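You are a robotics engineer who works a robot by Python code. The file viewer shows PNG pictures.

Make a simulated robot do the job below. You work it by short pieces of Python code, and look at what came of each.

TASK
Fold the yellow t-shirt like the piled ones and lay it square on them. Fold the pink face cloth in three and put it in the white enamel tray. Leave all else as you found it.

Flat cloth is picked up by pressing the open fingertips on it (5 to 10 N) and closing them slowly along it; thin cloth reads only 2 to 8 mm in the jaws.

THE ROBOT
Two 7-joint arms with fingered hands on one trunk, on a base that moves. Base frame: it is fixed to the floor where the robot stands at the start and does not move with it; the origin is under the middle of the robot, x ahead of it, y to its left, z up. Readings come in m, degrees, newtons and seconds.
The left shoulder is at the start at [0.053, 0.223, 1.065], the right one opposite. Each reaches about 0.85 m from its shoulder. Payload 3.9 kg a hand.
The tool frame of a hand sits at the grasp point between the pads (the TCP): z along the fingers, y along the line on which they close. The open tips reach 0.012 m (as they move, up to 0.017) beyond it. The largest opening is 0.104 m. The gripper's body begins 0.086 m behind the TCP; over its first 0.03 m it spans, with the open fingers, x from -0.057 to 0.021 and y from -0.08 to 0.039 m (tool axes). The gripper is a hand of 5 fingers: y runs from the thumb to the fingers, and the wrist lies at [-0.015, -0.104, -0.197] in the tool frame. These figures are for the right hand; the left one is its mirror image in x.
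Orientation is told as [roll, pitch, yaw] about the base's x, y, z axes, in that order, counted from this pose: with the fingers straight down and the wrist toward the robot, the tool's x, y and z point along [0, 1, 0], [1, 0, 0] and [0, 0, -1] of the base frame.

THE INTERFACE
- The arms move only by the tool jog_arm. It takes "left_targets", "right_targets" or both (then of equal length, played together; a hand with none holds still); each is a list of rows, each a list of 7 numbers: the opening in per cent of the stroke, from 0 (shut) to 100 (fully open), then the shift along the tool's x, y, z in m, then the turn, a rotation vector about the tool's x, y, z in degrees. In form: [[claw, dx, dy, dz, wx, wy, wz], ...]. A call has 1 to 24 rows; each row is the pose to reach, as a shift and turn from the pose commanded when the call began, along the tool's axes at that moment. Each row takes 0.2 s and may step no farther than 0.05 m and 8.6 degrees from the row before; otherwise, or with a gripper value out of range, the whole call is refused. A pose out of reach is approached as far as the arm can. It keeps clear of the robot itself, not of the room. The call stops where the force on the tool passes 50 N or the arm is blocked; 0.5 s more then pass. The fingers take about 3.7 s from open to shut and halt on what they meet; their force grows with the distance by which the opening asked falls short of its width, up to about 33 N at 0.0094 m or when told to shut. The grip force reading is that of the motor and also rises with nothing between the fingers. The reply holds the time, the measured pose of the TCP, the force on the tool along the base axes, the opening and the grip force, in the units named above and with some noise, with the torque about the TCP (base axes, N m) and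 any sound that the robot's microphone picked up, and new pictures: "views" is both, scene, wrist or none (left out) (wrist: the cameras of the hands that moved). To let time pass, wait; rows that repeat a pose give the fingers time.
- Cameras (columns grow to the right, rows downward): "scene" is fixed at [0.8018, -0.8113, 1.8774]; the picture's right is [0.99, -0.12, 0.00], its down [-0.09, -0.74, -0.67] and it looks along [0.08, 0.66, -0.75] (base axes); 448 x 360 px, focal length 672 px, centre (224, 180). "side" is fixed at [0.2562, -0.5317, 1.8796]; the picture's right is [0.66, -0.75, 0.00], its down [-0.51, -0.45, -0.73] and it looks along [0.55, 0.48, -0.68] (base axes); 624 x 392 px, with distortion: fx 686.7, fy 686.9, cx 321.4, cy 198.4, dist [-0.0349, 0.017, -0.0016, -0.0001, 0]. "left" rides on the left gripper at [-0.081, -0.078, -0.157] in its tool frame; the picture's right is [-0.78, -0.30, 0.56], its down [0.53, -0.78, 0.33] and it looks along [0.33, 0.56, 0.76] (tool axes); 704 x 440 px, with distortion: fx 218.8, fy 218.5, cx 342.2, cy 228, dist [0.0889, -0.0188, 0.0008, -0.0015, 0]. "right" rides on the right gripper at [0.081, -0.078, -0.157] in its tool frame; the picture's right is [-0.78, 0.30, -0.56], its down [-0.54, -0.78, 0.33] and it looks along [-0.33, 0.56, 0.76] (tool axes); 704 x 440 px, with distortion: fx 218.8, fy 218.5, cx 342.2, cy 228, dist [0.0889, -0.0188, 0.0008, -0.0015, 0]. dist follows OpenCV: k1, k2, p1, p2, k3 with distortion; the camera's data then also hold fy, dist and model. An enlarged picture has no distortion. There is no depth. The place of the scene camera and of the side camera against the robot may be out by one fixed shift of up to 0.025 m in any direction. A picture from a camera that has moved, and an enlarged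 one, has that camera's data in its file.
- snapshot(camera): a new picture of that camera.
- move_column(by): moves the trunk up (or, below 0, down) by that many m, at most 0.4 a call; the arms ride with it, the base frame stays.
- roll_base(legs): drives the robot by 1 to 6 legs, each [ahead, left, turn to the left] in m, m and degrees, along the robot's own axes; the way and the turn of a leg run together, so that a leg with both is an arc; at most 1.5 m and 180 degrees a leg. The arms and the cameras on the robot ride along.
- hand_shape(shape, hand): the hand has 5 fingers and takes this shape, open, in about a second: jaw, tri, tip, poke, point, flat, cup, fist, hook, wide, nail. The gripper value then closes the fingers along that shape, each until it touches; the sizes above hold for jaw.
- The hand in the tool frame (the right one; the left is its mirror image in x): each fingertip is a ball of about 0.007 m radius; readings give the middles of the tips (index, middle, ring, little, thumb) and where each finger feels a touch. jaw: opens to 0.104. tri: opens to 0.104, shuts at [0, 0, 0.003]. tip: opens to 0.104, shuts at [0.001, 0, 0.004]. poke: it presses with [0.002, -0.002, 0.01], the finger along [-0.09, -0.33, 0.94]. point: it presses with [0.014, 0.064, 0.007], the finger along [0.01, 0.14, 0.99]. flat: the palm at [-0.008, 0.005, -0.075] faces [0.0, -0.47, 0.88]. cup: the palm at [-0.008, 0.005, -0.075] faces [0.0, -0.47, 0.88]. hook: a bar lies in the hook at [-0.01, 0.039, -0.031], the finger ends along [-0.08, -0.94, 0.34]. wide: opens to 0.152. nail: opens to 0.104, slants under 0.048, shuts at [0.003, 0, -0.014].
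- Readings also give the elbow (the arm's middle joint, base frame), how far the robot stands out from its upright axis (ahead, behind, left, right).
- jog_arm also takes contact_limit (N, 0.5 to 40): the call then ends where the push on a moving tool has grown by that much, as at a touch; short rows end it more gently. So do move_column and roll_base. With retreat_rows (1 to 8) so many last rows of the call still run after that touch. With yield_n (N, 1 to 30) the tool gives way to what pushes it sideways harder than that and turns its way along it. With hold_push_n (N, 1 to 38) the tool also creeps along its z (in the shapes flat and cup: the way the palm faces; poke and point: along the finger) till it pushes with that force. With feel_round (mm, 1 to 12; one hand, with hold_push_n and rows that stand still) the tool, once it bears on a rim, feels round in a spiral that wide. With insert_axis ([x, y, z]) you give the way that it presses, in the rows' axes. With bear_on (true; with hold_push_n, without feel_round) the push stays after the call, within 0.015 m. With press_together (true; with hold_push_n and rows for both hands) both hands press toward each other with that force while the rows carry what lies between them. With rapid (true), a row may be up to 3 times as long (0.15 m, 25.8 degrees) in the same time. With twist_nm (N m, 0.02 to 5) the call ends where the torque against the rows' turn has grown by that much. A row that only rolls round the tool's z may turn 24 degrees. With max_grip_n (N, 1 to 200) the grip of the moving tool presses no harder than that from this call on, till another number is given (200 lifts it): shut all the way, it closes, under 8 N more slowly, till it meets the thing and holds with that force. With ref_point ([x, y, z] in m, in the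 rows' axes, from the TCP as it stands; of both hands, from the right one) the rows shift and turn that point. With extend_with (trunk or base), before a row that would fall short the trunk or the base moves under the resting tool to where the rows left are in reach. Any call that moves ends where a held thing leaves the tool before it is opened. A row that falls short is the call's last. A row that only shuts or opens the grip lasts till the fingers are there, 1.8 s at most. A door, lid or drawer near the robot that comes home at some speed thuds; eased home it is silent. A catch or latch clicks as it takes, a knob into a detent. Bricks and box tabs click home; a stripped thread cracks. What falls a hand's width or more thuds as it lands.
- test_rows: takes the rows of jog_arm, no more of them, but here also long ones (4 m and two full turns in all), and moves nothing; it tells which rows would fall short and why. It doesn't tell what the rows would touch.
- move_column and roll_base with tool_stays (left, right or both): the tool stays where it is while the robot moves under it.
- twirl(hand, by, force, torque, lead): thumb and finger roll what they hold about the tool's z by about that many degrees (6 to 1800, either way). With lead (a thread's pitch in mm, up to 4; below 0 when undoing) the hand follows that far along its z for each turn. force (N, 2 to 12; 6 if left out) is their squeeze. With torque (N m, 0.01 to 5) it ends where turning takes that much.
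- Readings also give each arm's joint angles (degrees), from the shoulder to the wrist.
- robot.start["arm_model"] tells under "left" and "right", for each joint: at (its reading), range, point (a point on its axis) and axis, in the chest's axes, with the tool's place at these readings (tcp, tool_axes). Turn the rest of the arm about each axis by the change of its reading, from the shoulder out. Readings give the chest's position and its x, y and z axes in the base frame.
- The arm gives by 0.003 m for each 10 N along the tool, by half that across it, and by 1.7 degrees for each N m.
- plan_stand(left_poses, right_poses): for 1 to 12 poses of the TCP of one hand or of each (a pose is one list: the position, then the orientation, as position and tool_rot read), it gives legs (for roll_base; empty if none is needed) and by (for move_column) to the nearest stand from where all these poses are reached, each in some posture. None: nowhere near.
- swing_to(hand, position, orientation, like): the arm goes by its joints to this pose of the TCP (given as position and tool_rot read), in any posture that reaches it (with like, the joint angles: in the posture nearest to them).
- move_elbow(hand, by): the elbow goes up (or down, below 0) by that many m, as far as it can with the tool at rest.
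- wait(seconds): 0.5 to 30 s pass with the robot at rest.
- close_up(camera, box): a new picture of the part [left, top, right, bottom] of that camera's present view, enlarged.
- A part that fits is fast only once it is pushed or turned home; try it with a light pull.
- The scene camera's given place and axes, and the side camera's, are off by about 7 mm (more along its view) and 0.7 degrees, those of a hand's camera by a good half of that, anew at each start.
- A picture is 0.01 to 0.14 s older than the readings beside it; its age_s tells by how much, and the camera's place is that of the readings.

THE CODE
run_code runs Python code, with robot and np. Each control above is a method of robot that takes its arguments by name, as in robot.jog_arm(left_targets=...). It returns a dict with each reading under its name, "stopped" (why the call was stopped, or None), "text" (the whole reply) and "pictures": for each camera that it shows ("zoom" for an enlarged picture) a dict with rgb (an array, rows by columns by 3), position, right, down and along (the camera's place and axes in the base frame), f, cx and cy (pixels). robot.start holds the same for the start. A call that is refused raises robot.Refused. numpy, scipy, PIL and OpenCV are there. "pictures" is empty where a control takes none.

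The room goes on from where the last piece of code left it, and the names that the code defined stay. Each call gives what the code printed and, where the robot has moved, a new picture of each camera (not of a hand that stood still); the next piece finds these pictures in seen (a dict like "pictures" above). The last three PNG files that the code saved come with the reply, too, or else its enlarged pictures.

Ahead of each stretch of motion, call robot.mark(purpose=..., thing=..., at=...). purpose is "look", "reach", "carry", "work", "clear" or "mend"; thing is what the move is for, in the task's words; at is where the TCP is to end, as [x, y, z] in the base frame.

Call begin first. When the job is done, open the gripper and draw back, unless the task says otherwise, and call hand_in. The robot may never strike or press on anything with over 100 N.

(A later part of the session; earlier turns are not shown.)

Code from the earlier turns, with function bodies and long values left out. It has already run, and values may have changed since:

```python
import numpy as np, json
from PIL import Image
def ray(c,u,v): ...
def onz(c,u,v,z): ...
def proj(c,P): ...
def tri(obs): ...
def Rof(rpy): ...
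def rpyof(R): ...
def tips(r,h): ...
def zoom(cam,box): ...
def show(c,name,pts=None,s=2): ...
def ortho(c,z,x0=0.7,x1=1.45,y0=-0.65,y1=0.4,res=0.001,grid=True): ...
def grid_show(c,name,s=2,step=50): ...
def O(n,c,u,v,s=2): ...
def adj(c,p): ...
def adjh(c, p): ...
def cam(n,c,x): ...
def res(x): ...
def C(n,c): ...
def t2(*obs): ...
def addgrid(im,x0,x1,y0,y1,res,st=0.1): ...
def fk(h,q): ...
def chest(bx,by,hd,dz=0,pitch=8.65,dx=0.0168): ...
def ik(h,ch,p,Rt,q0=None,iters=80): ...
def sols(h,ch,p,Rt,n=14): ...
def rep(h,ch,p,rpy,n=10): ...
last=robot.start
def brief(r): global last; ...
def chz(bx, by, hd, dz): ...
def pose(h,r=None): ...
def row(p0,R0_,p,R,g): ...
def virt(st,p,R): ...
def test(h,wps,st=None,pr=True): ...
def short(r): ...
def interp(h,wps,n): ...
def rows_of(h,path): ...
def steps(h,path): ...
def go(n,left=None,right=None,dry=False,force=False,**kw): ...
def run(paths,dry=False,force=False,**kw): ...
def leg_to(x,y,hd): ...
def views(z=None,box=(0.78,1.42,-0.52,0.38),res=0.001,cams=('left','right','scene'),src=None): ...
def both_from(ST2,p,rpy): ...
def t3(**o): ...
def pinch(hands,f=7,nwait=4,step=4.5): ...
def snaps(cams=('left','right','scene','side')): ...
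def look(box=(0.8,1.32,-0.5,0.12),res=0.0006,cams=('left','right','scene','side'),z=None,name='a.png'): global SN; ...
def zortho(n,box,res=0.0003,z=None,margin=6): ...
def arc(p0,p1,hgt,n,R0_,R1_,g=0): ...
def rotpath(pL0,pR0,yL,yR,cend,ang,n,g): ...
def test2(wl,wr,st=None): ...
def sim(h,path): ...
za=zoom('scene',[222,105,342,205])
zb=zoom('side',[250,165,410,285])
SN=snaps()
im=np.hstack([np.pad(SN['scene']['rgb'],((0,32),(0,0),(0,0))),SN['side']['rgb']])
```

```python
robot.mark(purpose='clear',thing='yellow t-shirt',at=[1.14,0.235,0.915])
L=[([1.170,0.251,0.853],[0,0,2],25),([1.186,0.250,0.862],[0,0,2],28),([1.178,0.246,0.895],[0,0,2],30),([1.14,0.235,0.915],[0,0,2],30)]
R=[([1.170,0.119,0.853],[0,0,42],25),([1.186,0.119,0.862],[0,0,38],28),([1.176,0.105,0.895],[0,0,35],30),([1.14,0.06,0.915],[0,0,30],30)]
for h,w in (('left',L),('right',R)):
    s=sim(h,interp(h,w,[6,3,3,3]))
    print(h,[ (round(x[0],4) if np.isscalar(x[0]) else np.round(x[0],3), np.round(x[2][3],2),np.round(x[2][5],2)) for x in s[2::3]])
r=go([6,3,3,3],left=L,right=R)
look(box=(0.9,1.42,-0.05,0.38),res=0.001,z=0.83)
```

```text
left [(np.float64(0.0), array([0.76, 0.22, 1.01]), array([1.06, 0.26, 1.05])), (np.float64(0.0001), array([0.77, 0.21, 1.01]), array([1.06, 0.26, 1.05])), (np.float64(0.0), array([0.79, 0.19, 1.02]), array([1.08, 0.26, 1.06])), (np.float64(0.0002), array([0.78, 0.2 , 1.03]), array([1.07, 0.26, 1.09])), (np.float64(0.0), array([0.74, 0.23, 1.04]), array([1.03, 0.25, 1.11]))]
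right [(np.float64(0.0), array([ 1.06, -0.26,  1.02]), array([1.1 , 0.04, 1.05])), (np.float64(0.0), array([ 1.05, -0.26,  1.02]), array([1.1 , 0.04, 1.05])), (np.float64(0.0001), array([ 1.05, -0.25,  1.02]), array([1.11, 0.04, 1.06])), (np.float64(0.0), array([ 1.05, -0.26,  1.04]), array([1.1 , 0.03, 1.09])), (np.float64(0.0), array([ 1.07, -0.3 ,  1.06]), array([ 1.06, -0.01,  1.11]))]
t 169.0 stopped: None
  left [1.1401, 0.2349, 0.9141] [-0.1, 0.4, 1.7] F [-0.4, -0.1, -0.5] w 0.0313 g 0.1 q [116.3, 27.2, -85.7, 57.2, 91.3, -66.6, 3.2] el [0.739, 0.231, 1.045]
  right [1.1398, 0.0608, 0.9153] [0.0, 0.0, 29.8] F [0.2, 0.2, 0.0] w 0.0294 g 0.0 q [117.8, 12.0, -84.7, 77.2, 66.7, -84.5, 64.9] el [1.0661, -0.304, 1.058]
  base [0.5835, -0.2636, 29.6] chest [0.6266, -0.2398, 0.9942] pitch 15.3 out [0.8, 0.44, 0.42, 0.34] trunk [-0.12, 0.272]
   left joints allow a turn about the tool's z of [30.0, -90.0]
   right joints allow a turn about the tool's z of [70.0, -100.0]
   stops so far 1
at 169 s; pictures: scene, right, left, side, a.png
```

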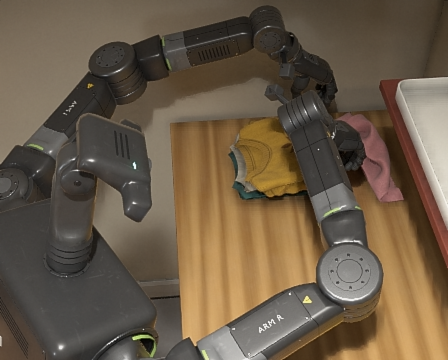

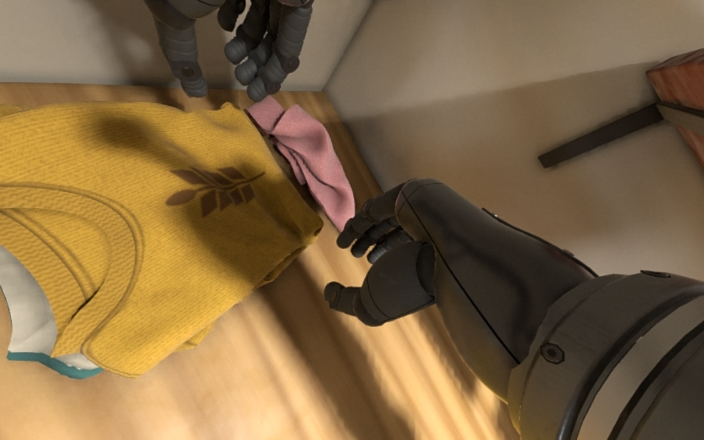

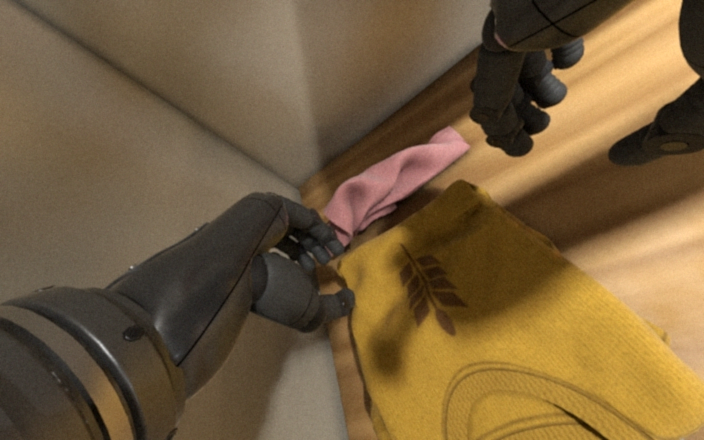

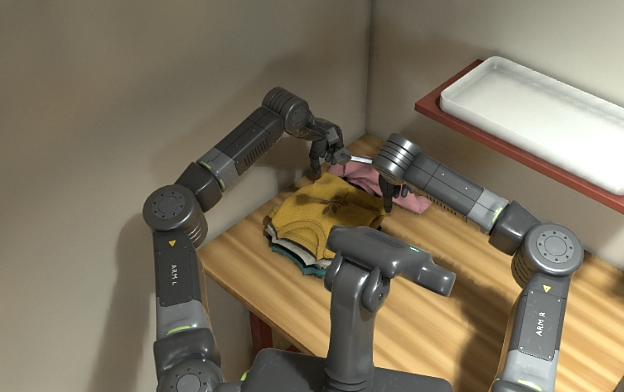

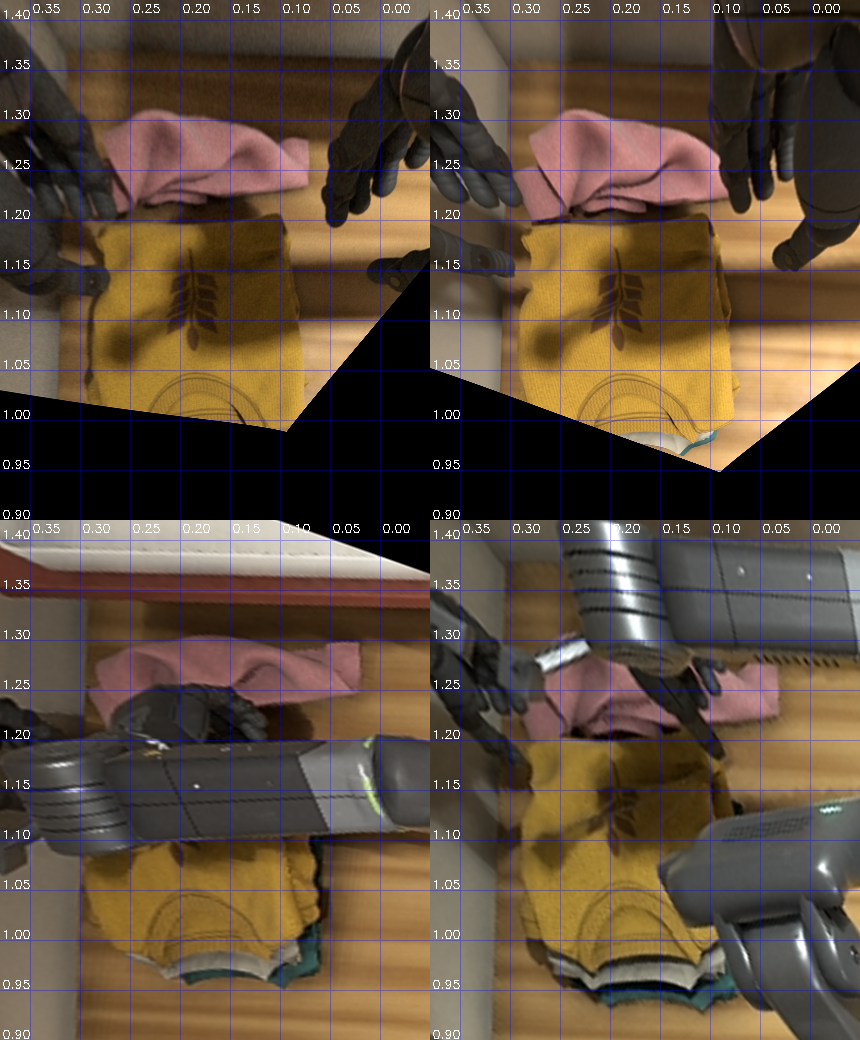

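```python
zl=zoom('left',[300,110,520,290]); zr=zoom('right',[190,70,390,290])
print(zl['rgb'].shape,zr['rgb'].shape)
Image.fromarray(zl['rgb']).save('a.png');Image.fromarray(zr['rgb']).save('b.png')
zs=zoom('side',[250,140,450,290]);Image.fromarray(zs['rgb']).save('c.png');print(zs['rgb'].shape)
```

```text
(442, 704, 3) (442, 704, 3)
(388, 624, 3)
at 169 s; pictures: a.png, b.png, c.png
```

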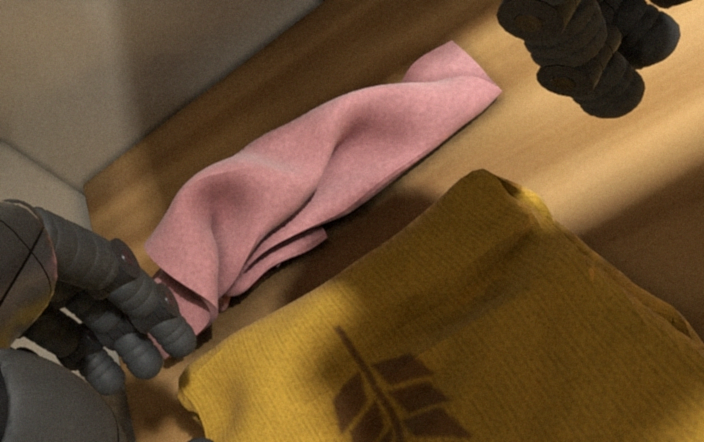

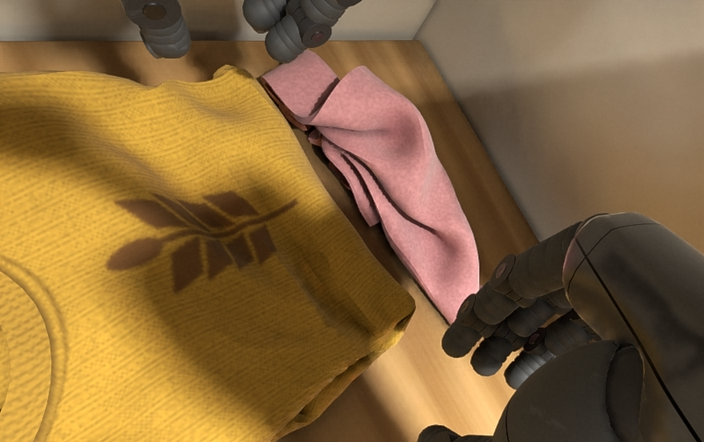

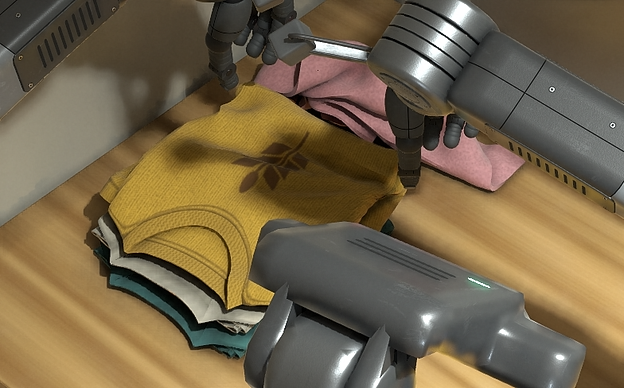

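```python
print('far right',t2(('left',zl,483,171,1),('right',zr,415,305,1)))
print('far left',t2(('left',zl,181,378,1),('right',zr,228,67,1),('side',zs,245,85,1)))
print('leaf stem end',t2(('left',zl,337,327,1),('right',zr,297,202,1),('side',zs,308,133,1)))
print('pink corner',t2(('left',zl,452,41,1),('side',zs,526,160,1)))
print('pink fold pt',t2(('left',zl,502,92,1),('side',zs,495,190,1)))
print('pink tip',t2(('left',zl,326,236,1),('right',zr,372,227,1)))
print('pink tip2',t2(('left',zl,145,249,1),('right',zr,362,66,1)))
zc=zoom('scene',[290,95,420,215]);Image.fromarray(zc['rgb']).save('a.png')
```

```text
far right (array([1.1927, 0.104 , 0.849 ]), [0.0008, 0.0008])
far left (array([1.1748, 0.2703, 0.849 ]), [0.0052, 0.0059, 0.0014])
leaf stem end (array([1.1642, 0.1877, 0.8459]), [0.0007, 0.0016, 0.001])
pink corner (array([1.3203, 0.0585, 0.7834]), [0.0, 0.0])
pink fold pt (array([1.2702, 0.0577, 0.782 ]), [0.0008, 0.0008])
pink tip (array([1.259 , 0.1822, 0.766 ]), [0.0006, 0.0006])
pink tip2 (array([1.2735, 0.2733, 0.8394]), [0.0012, 0.0012])
at 169 s; pictures: a.png
```

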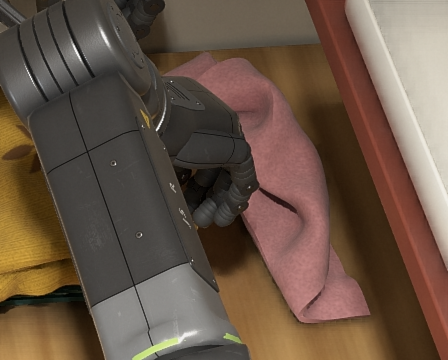

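```python
for yaw in (30,45,60,75,90):
    for pit in (0,-10):
        r=test('right',[([1.22,0.03,0.84],[0,pit,yaw]),([1.302,0.072,0.80],[0,pit,yaw])],None,False)
        print(yaw,pit,[l[:330] for l in r['text'].split('\n') if 'fingertips at' not in l])
print(robot.plan_stand(right_poses=[[1.302,0.072,0.79,0,0,70]])['text'])
```

```text
30 0 ['every row is in reach']
30 -10 ['every row is in reach']
45 0 ['every row is in reach']
45 -10 ['every row is in reach']
60 0 ['every row is in reach']
60 -10 ['every row is in reach']
75 0 ['right hand would fall short: row 2 (row 2: the arm is stretched; short by 0.02 m and 0.0 degrees; the last pose is in reach with the trunk moved by -0.05 m; with extend_with the robot looks for a place from which the rows are in reach)']
75 -10 ['every row is in reach']
90 0 ['right hand would fall short: row 2 (row 2: the arm is stretched; short by 0.045 m and 0.0 degrees; the last pose is in reach with the trunk moved by -0.1 m; with extend_with the robot looks for a place from which the rows are in reach)']
90 -10 ['right hand would fall short: row 2 (row 2: the arm is stretched; short by 0.024 m and 0.0 degrees; the last pose is in reach with the trunk moved by -0.05 m; with extend_with the robot looks for a place from which the rows are in reach)']
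legs: [[0.075, 0.0, 0.0], [0.0, 0.0, 15.0]]
by: 0.0
at 169 s; pictures: scene, side
```

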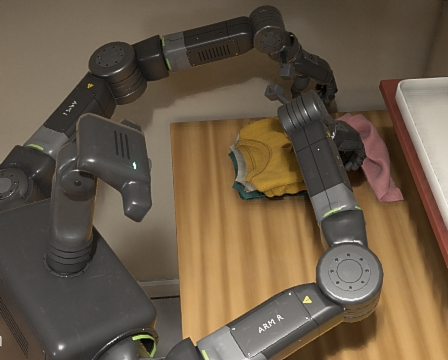

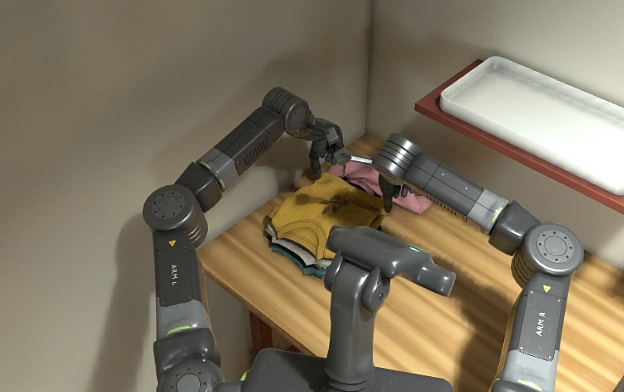

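```python
box=(1.22,1.37,0.02,0.17)
ims=[zortho(n,box,0.0003,z=0.783) for n in ('left','scene','side')]
Image.fromarray(np.hstack(ims)).save('a.png')
zc=zoom('scene',[360,165,420,213]);Image.fromarray(zc['rgb']).resize((896,720),Image.LANCZOS).save('b.png')
```

```text
at 169 s; pictures: a.png, b.png
```

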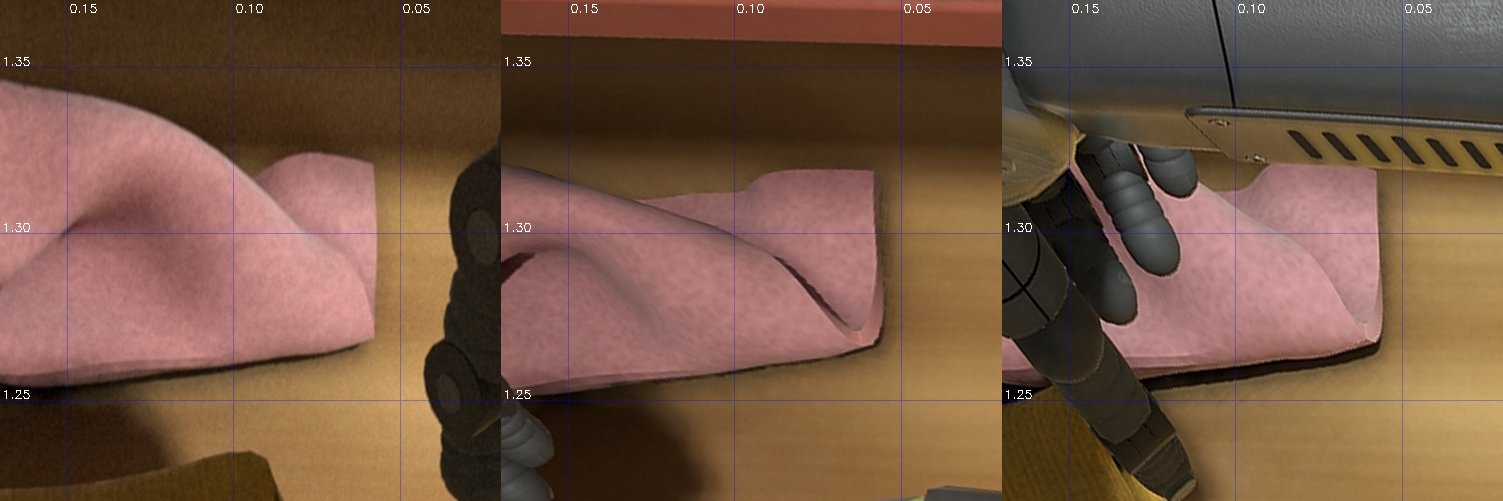

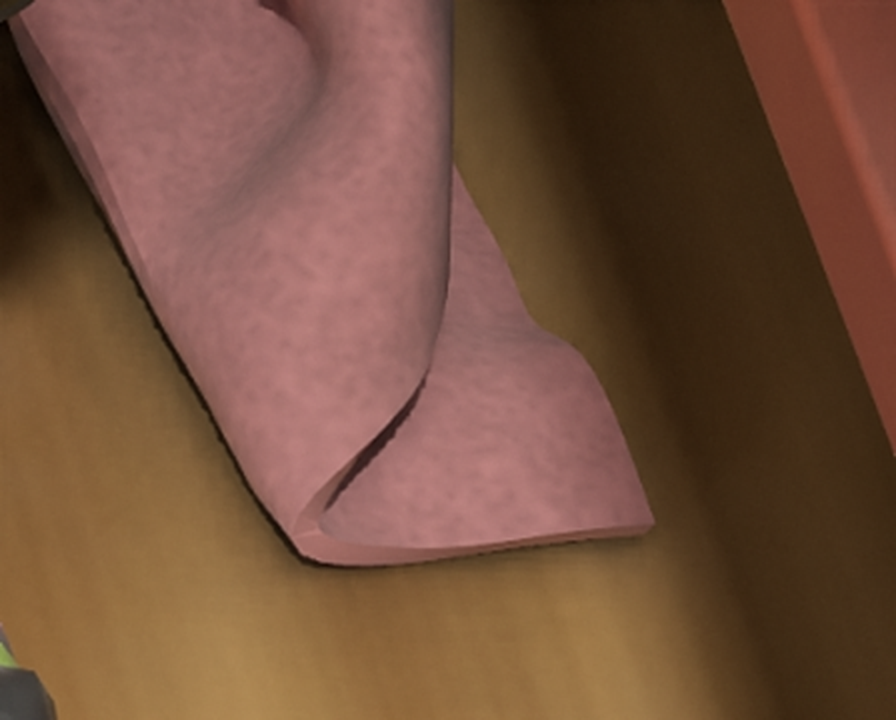

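```python
robot.mark(purpose='reach',thing='pink face cloth',at=[1.301,0.069,0.80])
L=[([1.11,0.225,0.922],[0,0,0],30),([1.08,0.215,0.927],[0,0,-3],30),([1.075,0.213,0.928],[0,0,-4],30)]
R=[([1.19,0.012,0.842],[0,0,48],30),([1.296,0.055,0.82],[0,0,64],30),([1.301,0.069,0.801],[0,0,65],30)]
for h,w in (('left',L),('right',R)):
    s=sim(h,interp(h,w,[5,5,3]))
    print(h)
    for x in s[::2]: print('  ',round(float(x[0]),4),np.round(x[1]),np.round(x[2][3],2),np.round(x[2][5],2))
go([5,5,3],left=L,right=R,dry=True)
```

```text
left
   0.0 [116.  28. -86.  59.  91. -67.   4.] [0.74 0.24 1.04] [1.03 0.25 1.11]
   0.0001 [117.  31. -86.  63.  91. -67.   5.] [0.72 0.24 1.04] [1.02 0.24 1.12]
   0.0001 [117.  33. -86.  67.  91. -67.   6.] [0.71 0.25 1.04] [1.01 0.24 1.12]
   0.0001 [117.  35. -85.  72.  91. -68.   7.] [0.7  0.26 1.04] [0.99 0.24 1.12]
   0.0 [118.  37. -85.  75.  92. -68.   7.] [0.69 0.26 1.04] [0.98 0.24 1.12]
   0.0 [118.  38. -85.  77.  92. -68.   7.] [0.68 0.27 1.04] [0.97 0.24 1.12]
   0.0 [118.  39. -85.  77.  93. -68.   6.] [0.68 0.27 1.04] [0.97 0.24 1.13]
right
   0.0 [115.  17. -85.  82.  66. -81.  62.] [ 1.08 -0.33  1.04] [ 1.07 -0.03  1.09]
   0.0 [112.  23. -86.  86.  66. -74.  54.] [ 1.09 -0.36  1.02] [ 1.1  -0.06  1.06]
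   0.0 [109.  26. -85.  82.  68. -68.  42.] [ 1.09 -0.37  1.  ] [ 1.13 -0.08  1.04]
   0.0 [107.  22. -84.  68.  75. -62.  23.] [ 1.09 -0.35  0.99] [ 1.19 -0.07  1.03]
   0.0 [105.  12. -80.  42.  84. -60.  -2.] [ 1.07 -0.3   0.99] [ 1.25 -0.05  1.02]
   0.0001 [105.   4. -77.  24.  89. -60. -18.] [ 1.05 -0.26  0.99] [ 1.27 -0.04  1.01]
   0.0007 [105.  -4. -74.   7.  91. -59. -28.] [ 1.03 -0.22  0.99] [ 1.27 -0.03  1.  ]
steps {'left': (np.float64(0.0076), np.float64(0.6)), 'right': (np.float64(0.0299), np.float64(3.64))}
right hand would fall short: row 13 (row 13: the arm is stretched; short by 0.005 m and 0.0 degrees; the last pose is in reach with the trunk moved by -0.05 m; with extend_with the robot looks for a place from which the rows are in reach)
at 169 s; pictures: scene, side
```

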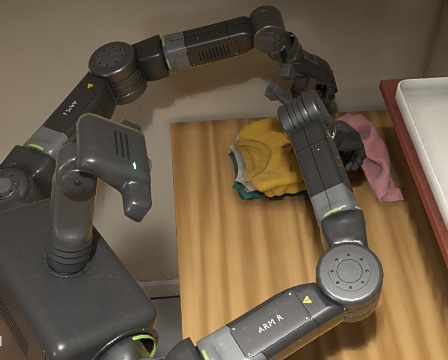

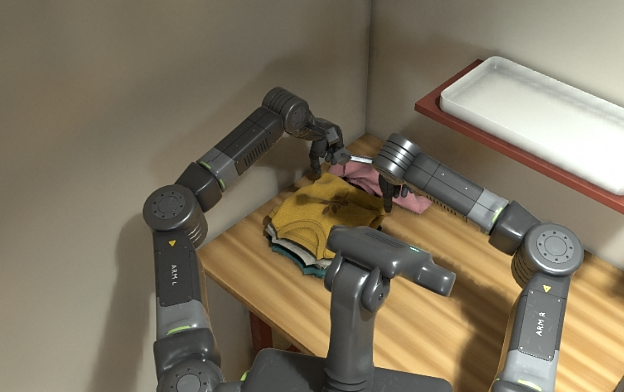

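```python
R=[([1.19,0.012,0.842],[0,-2,46],30),([1.295,0.056,0.82],[0,-5,59],30),([1.300,0.069,0.802],[0,-5,60],30)]
s=sim('right',interp('right',R+[([1.300,0.069,0.788],[0,-5,60],30)],[5,5,3,1]));print(np.round(s[-1][1]),s[-1][0])
r=go([5,5,3],left=L,right=R,contact_limit=None) if False else go([5,5,3],left=L,right=R)
if r:
    print(tips(last,'right'))
    zl=zoom('right',[250,150,450,330]);Image.fromarray(zl['rgb']).save('a.png')
    ims=[zortho(n,box,0.0003,z=0.783) for n in ('left','right')]
    Image.fromarray(np.hstack(ims)).save('b.png')
```

```text
[101.   9. -80.  37.  83. -51.  -5.] 0.00016595631195708412
t 172.1 stopped: None
  left [1.0752, 0.2126, 0.9287] [0.2, -0.2, -3.5] F [-0.3, 0.7, 0.3] w 0.0313 g 0.0 q [117.3, 39.3, -83.7, 78.2, 91.5, -68.6, 7.5] el [0.678, 0.265, 1.045]
  right [1.2994, 0.0693, 0.8016] [0.3, -4.7, 60.1] F [0.0, 0.0, 0.1] w 0.0294 g 0.1 q [102.3, 9.2, -79.0, 36.8, 83.2, -52.3, -4.6] el [1.067, -0.286, 0.974]
  base [0.5835, -0.2636, 29.6] chest [0.6262, -0.2401, 0.9954] pitch 15.2 out [0.85, 0.44, 0.49, 0.33] trunk [-0.12, 0.272]
   left joints allow a turn about the tool's z of [60.0, -130.0]
   right joints allow a turn about the tool's z of [60.0, -10.0]
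   stops so far 1
[[1.30512707 0.09133899 0.79932322]
 [1.32073567 0.08357072 0.80002019]
 [1.33529057 0.07454348 0.80329489]
 [1.34861655 0.0685034  0.81547503]
 [1.28843552 0.05006835 0.79626768]]
at 172 s; pictures: scene, right, left, side, a.png, b.png
```

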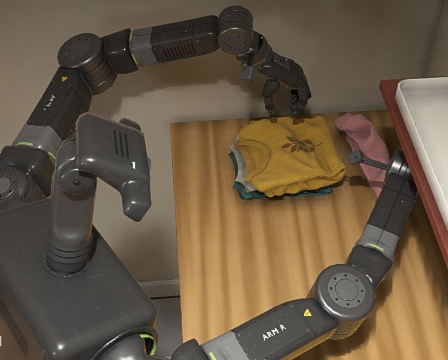

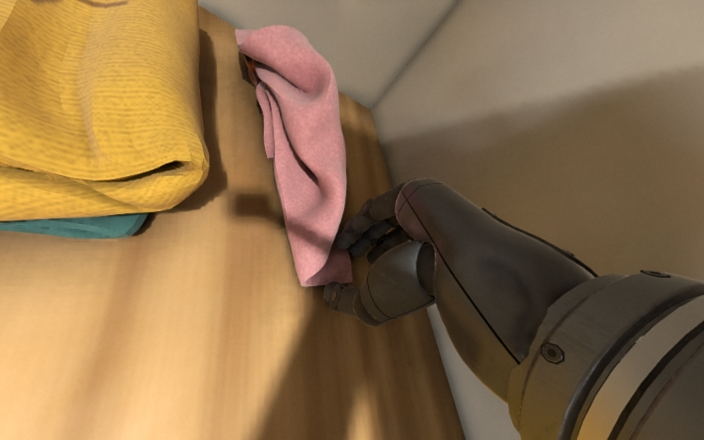

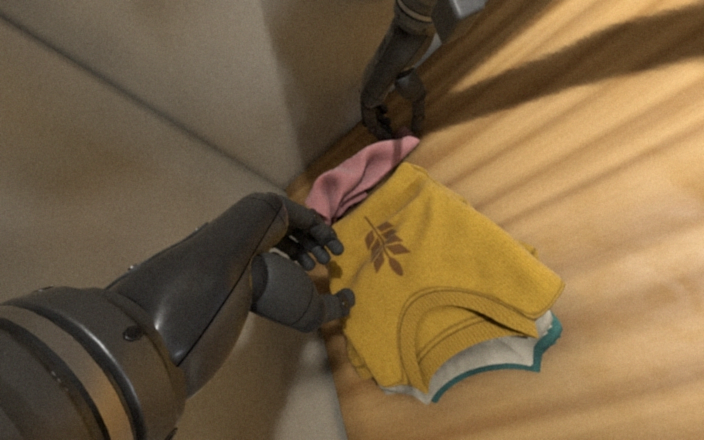

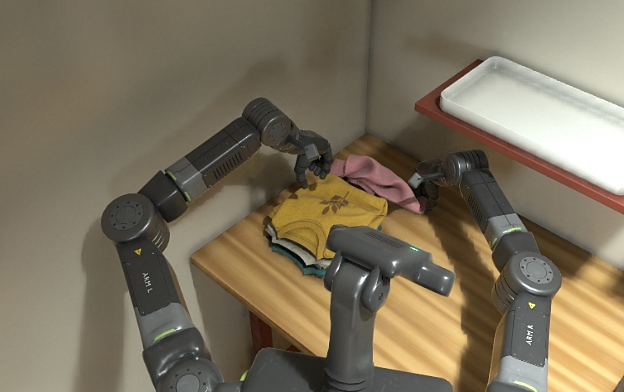

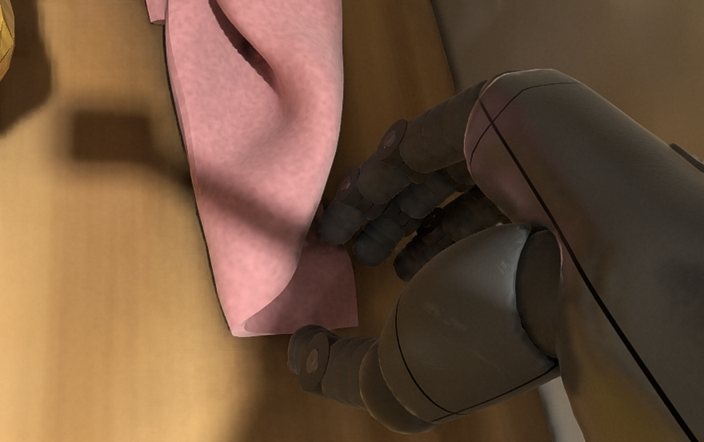

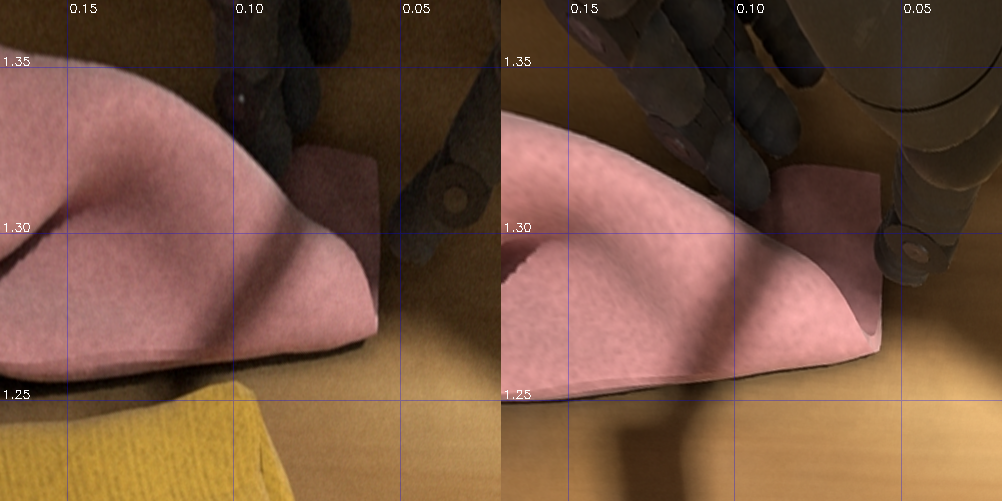

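```python
r=pinch(['right'],f=7,nwait=4)
zl=zoom('right',[250,150,450,330]);Image.fromarray(zl['rgb']).save('a.png')
```

```text
t 176.3 stopped: None
  left [1.0754, 0.2123, 0.9284] [0.3, -0.2, -3.5] F [-0.4, -0.2, -0.4] w 0.0313 g 0.0 q [117.1, 39.2, -83.7, 77.9, 91.5, -68.6, 7.4] el [0.679, 0.265, 1.044]
  right [1.3014, 0.0709, 0.7912] [0.2, -5.3, 60.0] F [1.4, -1.1, 7.7] w 0.0065 g 32.8 q [101.1, 8.5, -78.5, 35.4, 82.9, -50.9, -5.6] el [1.065, -0.283, 0.968]
  base [0.5835, -0.2637, 29.6] chest [0.6252, -0.2407, 0.9955] pitch 15.1 out [0.84, 0.44, 0.49, 0.32] trunk [-0.12, 0.272]
   left_mean force [-0.33, 0.07, -0.22]
   right_mean force [0.45, 0.08, 5.17]
   right joints allow a turn about the tool's z of [60.0, -10.0]
   stops so far 1
right [[0.0079, 0.0099, 0.003], [-0.011, 0.0114, 0.0042], [-0.0284, 0.0059, 0.0005], [-0.0411, 0.0085, -0.0117], [0.0014, -0.0053, 0.0005]]
at 176 s; pictures: scene, right, side, a.png
```

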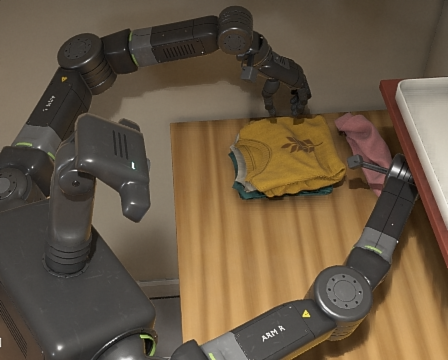

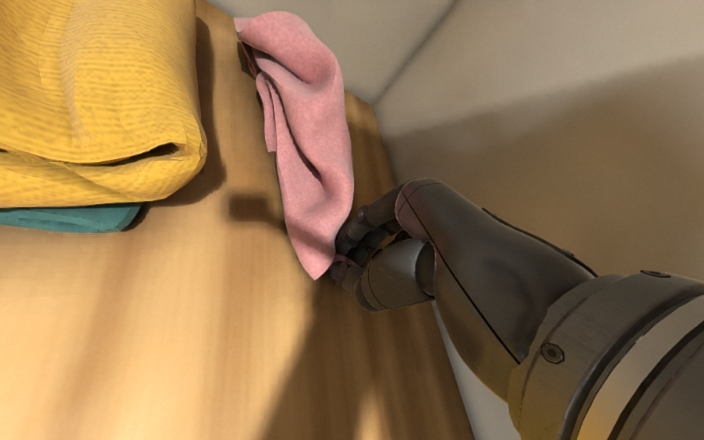

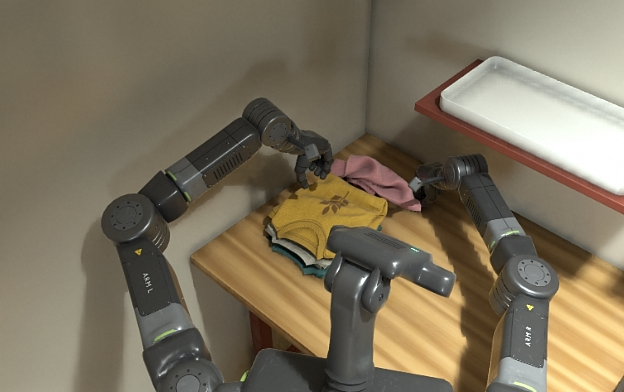

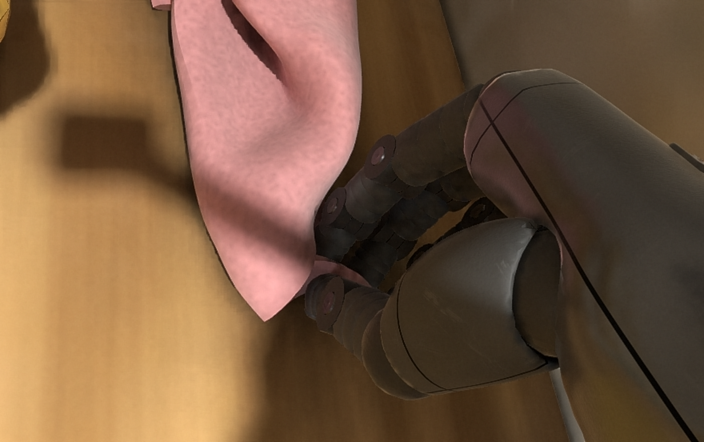

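```python
robot.mark(purpose='carry',thing='pink face cloth',at=[1.215,-0.36,0.825])
r=go([2,3],right=[([1.299,0.062,0.815],[0,-5,60],0),([1.290,0.02,0.828],[0,-5,60],0)])
if r and r['right_width']>0.002 and not r['stopped']:
    leg=leg_to(0.457,-0.304,3);print(leg)
    r=robot.roll_base(legs=[leg]);brief(r)
look(box=(0.85,1.42,-0.47,0.33),res=0.0011)
```

```text
t 177.9 stopped: None
  left [1.0757, 0.2126, 0.9284] [0.2, -0.2, -3.5] F [-0.1, 0.4, 0.1] w 0.0313 g 0.0 q [117.2, 39.2, -83.7, 78.1, 91.5, -68.6, 7.5] el [0.679, 0.265, 1.045]
  right [1.2889, 0.0194, 0.8227] [0.0, -4.8, 60.0] F [0.0, 0.3, 0.0] w 0.005 g 33.3 q [102.6, 22.0, -78.8, 57.1, 79.3, -55.6, 4.6] el [1.088, -0.356, 0.977]
  base [0.5835, -0.2636, 29.6] chest [0.6262, -0.2403, 0.9954] pitch 15.2 out [0.81, 0.44, 0.49, 0.4] trunk [-0.12, 0.272]
   right joints allow a turn about the tool's z of [90.0, -30.0]
   stops so far 1
[-0.1339540592838742, -0.0033013636645700204, -26.6]
t 180.2 stopped: None
  left [1.1106, -0.0914, 0.928] [0.2, -0.2, -29.4] F [-0.4, 0.3, -0.5] w 0.0313 g 0.2 q [117.2, 39.2, -83.7, 78.1, 91.5, -68.6, 7.5] el [0.776, 0.13, 1.044]
  right [1.2177, -0.3585, 0.8224] [0.0, -4.5, 34.2] F [0.3, -0.1, 0.1] w 0.0036 g 33.3 q [102.7, 21.7, -78.7, 56.7, 79.5, -55.9, 4.3] el [0.874, -0.607, 0.977]
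  base [0.4584, -0.3043, 3.6] chest [0.5082, -0.3023, 0.9954] pitch 15.2 out [0.81, 0.44, 0.49, 0.4] trunk [-0.12, 0.272]
   stops so far 1
at 180 s; pictures: scene, right, left, side, a.png
```

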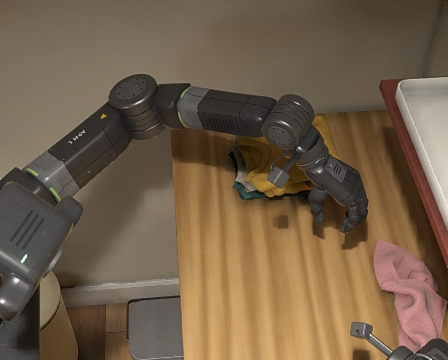

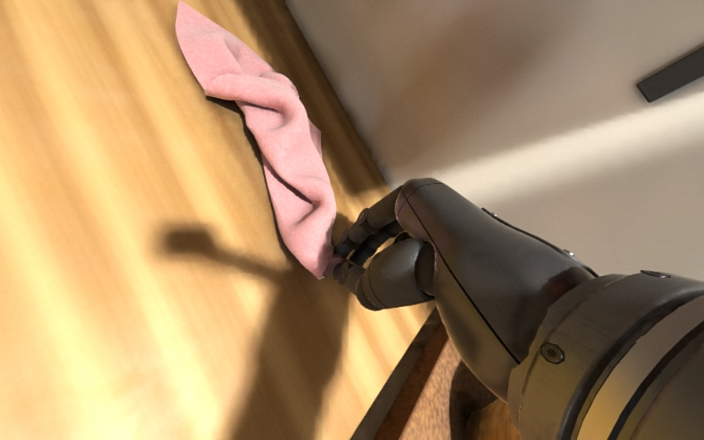

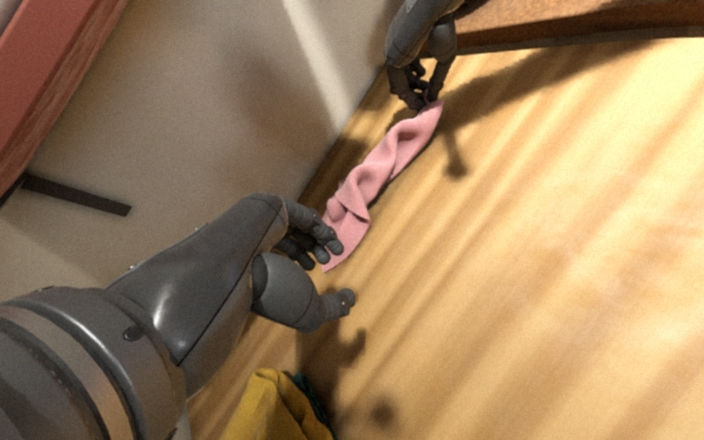

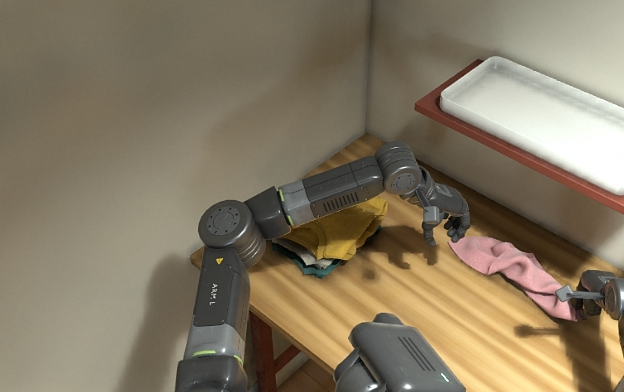

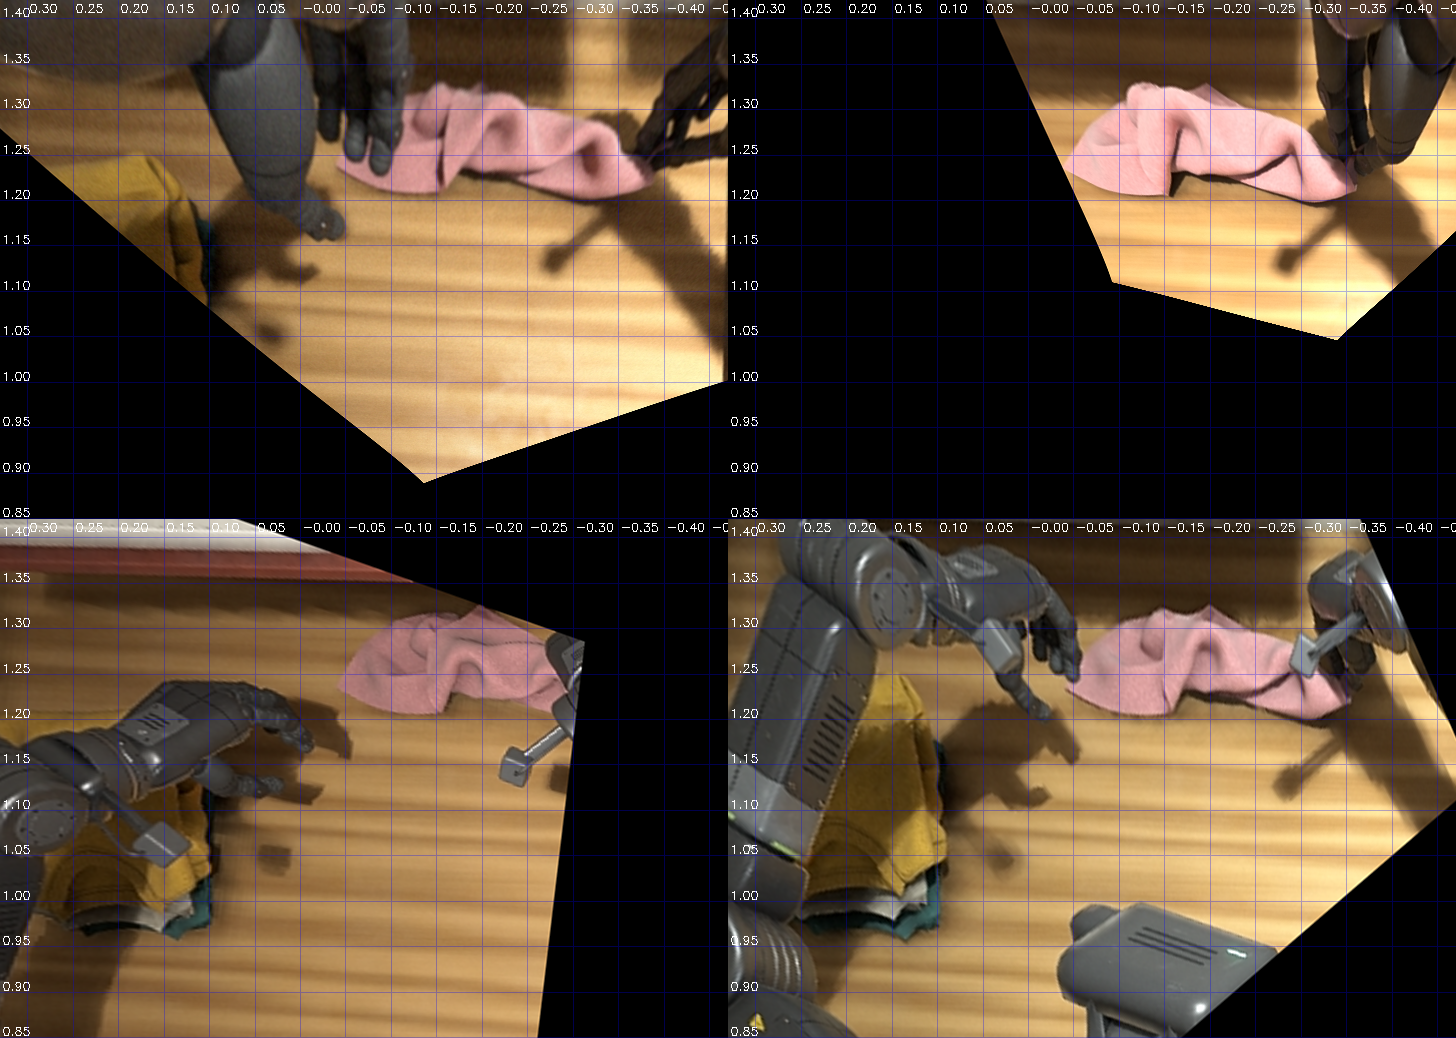

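```python
print(last['right_fingertips'],last['right_width'])
box=(1.17,1.36,-0.40,-0.01)
ims=[zortho(n,box,0.0005,z=0.79) for n in ('left','right','scene','side')]
Image.fromarray(np.vstack([np.hstack(ims[:2]),np.hstack(ims[2:])])).save('a.png')
z1=zoom('right',[290,220,390,310]);z2=zoom('left',[390,70,460,140])
Image.fromarray(np.hstack([z1['rgb'],z2['rgb']])).save('b.png')
z3=zoom('side',[440,225,600,325]);z4=zoom('right',[150,0,360,170])
Image.fromarray(np.hstack([np.pad(z3['rgb'],((0,442-388),(0,0),(0,0))),z4['rgb']])).save('c.png')
```

```text
[[0.0052, 0.0101, 0.0038], [-0.0125, 0.0118, 0.0046], [-0.0279, 0.0036, -0.0001], [-0.0429, 0.005, -0.0124], [-0.0006, -0.006, 0.0004]] 0.0036
at 180 s; pictures: a.png, b.png, c.png
```

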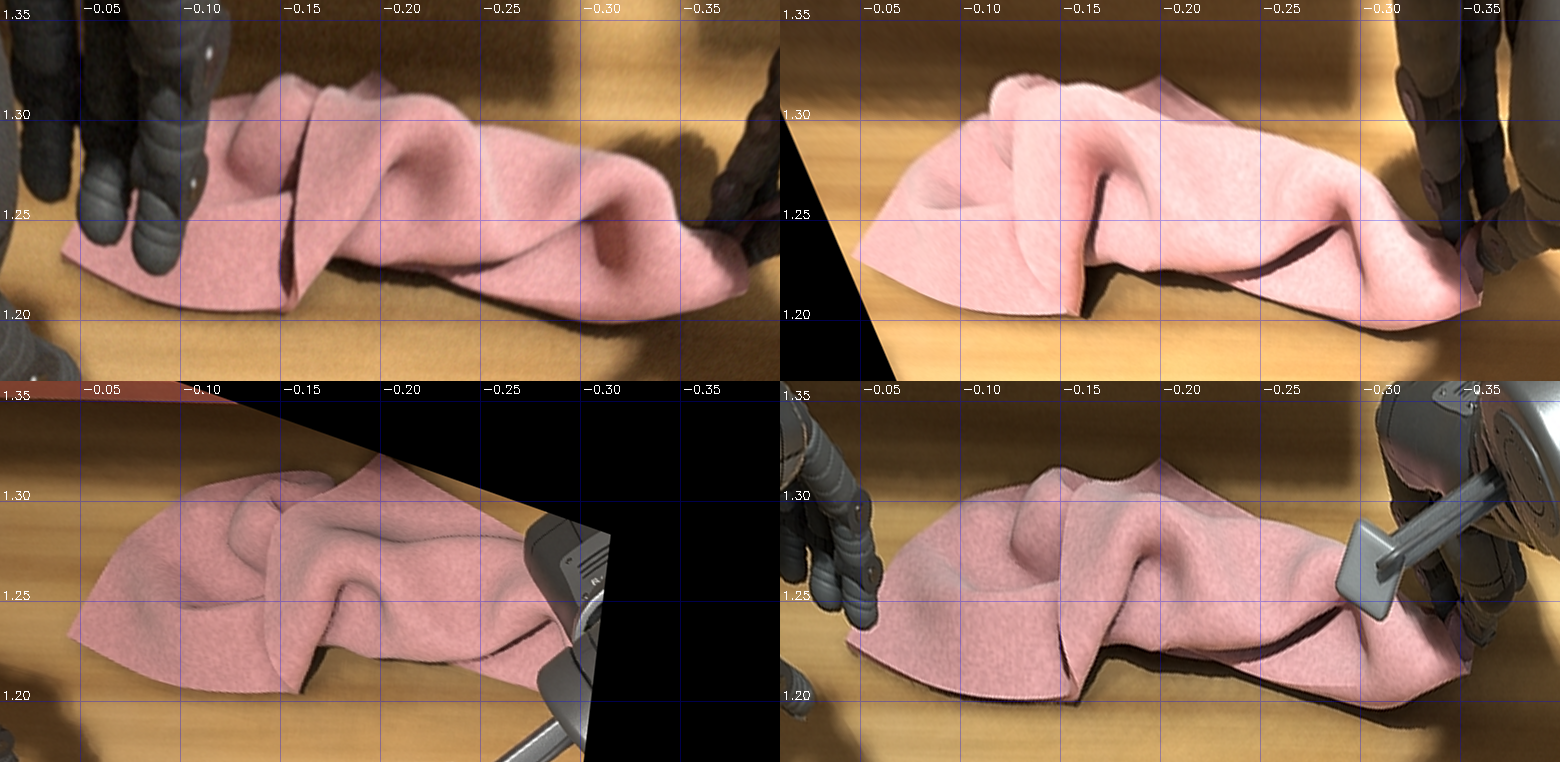

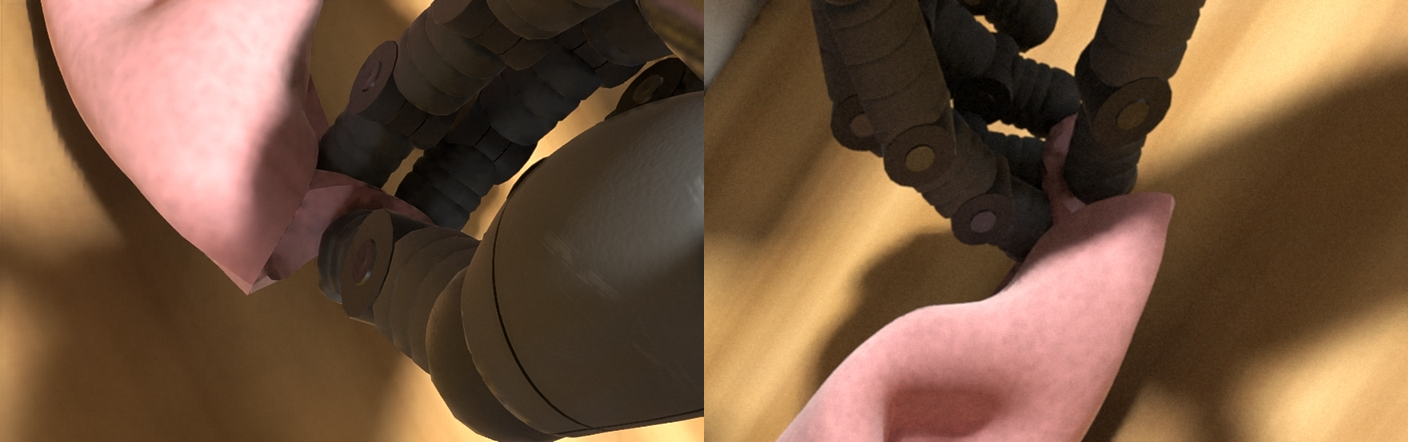

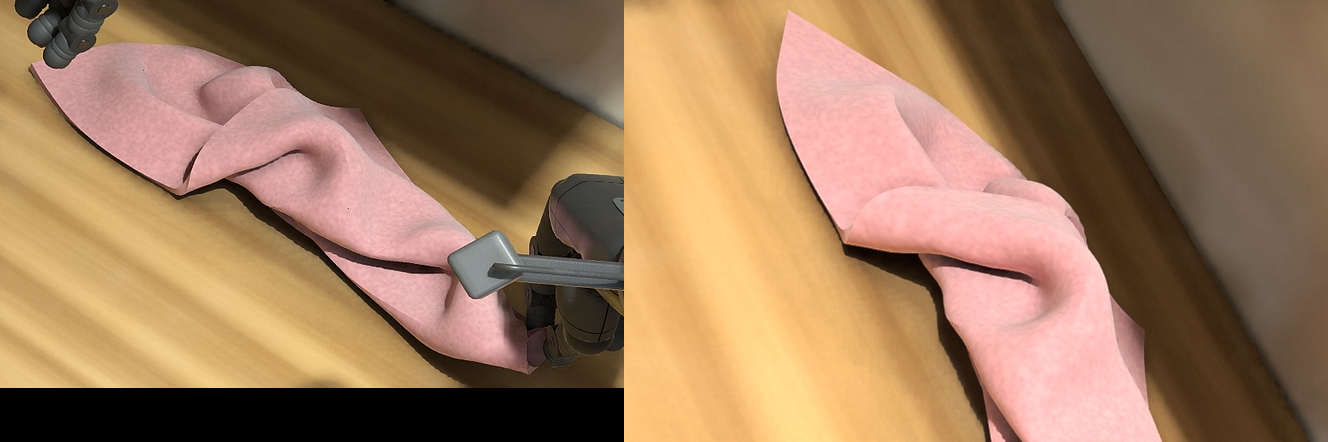

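```python
R=[([1.11,-0.34,0.845],[0,-5,32],0),([1.03,-0.30,0.99],[0,-18,28],0),([1.0,-0.27,1.19],[0,-38,25],0)]
L=[([1.06,-0.05,0.935],[0,-8,-38],35),([1.0,-0.02,0.94],[0,-20,-48],40),([0.97,-0.02,0.94],[0,-35,-55],45)]
for h,w in (('left',L),('right',R)):
    s=sim(h,interp(h,w,[5,6,9]))
    print(h)
    for x in s[1::3]: print('  ',round(float(x[0]),4),np.round(x[1]),np.round(x[2][3],2),np.round(x[2][5],2))
go([5,6,9],left=L,right=R,dry=True)
print([ (j['at'],j['range']) for j in robot.start['arm_model']['left']['joints']] if 'joints' in robot.start['arm_model']['left'] else robot.start['arm_model']['left'])
```

```text
left
   0.0 [116.  45. -82.  84.  94. -66.   4.] [0.76 0.16 1.03] [1.   0.   1.12]
   0.0 [114.  54. -79.  91.  98. -63.  -3.] [0.72 0.19 1.02] [0.97 0.04 1.12]
   0.0 [110.  63. -75.  98. 105. -59. -12.] [0.68 0.22 1.  ] [0.93 0.08 1.1 ]
   0.0 [106.  70. -72. 102. 114. -55. -23.] [0.64 0.23 0.99] [0.9  0.11 1.09]
   0.0 [102.  75. -70. 105. 121. -50. -30.] [0.62 0.24 0.99] [0.88 0.13 1.07]
   0.0 [ 98.  78. -69. 106. 129. -46. -38.] [0.6  0.24 0.98] [0.87 0.14 1.06]
   0.0 [ 94.  80. -67. 106. 139. -44. -49.] [0.59 0.25 0.98] [0.87 0.15 1.04]
right
   0.0 [103.  29. -81.  74.  74. -57.  18.] [ 0.86 -0.64  0.98] [ 1.08 -0.43  1.01]
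   0.0 [105.  34. -82.  91.  69. -62.  33.] [ 0.85 -0.67  0.99] [ 1.02 -0.42  1.03]
   0.0 [110.  36. -79. 105.  63. -67.  47.] [ 0.84 -0.68  1.01] [ 0.95 -0.4   1.08]
   0.0 [117.  34. -75. 110.  63. -74.  55.] [ 0.84 -0.67  1.05] [ 0.9  -0.39  1.15]
   0.0 [123.  32. -71. 110.  63. -77.  58.] [ 0.84 -0.66  1.08] [ 0.86 -0.38  1.19]
   0.0 [129.  29. -69. 107.  62. -79.  60.] [ 0.83 -0.65  1.11] [ 0.84 -0.37  1.24]
   0.0 [134.  27. -67. 103.  60. -79.  59.] [ 0.83 -0.64  1.14] [ 0.82 -0.37  1.28]
steps {'left': (np.float64(0.014), np.float64(2.6)), 'right': (np.float64(0.0332), np.float64(2.27))}
every row is in reach
{'at': [71.26, 10.65, -27.04, 96.99, 22.3, -114.55, 30.8], 'range': [[-66.0, 170.0], [-23.0, 147.0], [-147.0, 147.0], [2.0, 144.0], [-164.0, 164.0], [-115.0, 115.0], [-172.0, 172.0]], 'point': [[0.0378, 0.1546, 0.0002], [0.0378, 0.2242, 0.0002], [0.1294, 0.2423, -0.0307], [0.3502, 0.2756, -0.0863], [0.3936, 0.2332, -0.0084], [0.4445, 0.1376, 0.1664], [0.4839, 0.1375, 0.128]], 'axis': [[-0.0002, -1.0, 0.001], [0.3193, 0.0009, 0.9476], [-0.9313, -0.1844, 0.314], [0.0107, -0.8758, -0.4825], [-0.2479, 0.4651, -0.8498], [-0.3577, -0.8592, -0.3659], [-0.716, 0.0008, 0.6981]], 'slides': [False, False, False, False, False, False, False], 'tcp': [0.5777, 0.1224, -0.0127], 'tool_axes': [[0.0003, 1.0, -0.0008], [0.9884, -0.0002, 0.1517], [0.1517, -0.0008, -0.9884]]}
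at 180 s; pictures: scene, side
```

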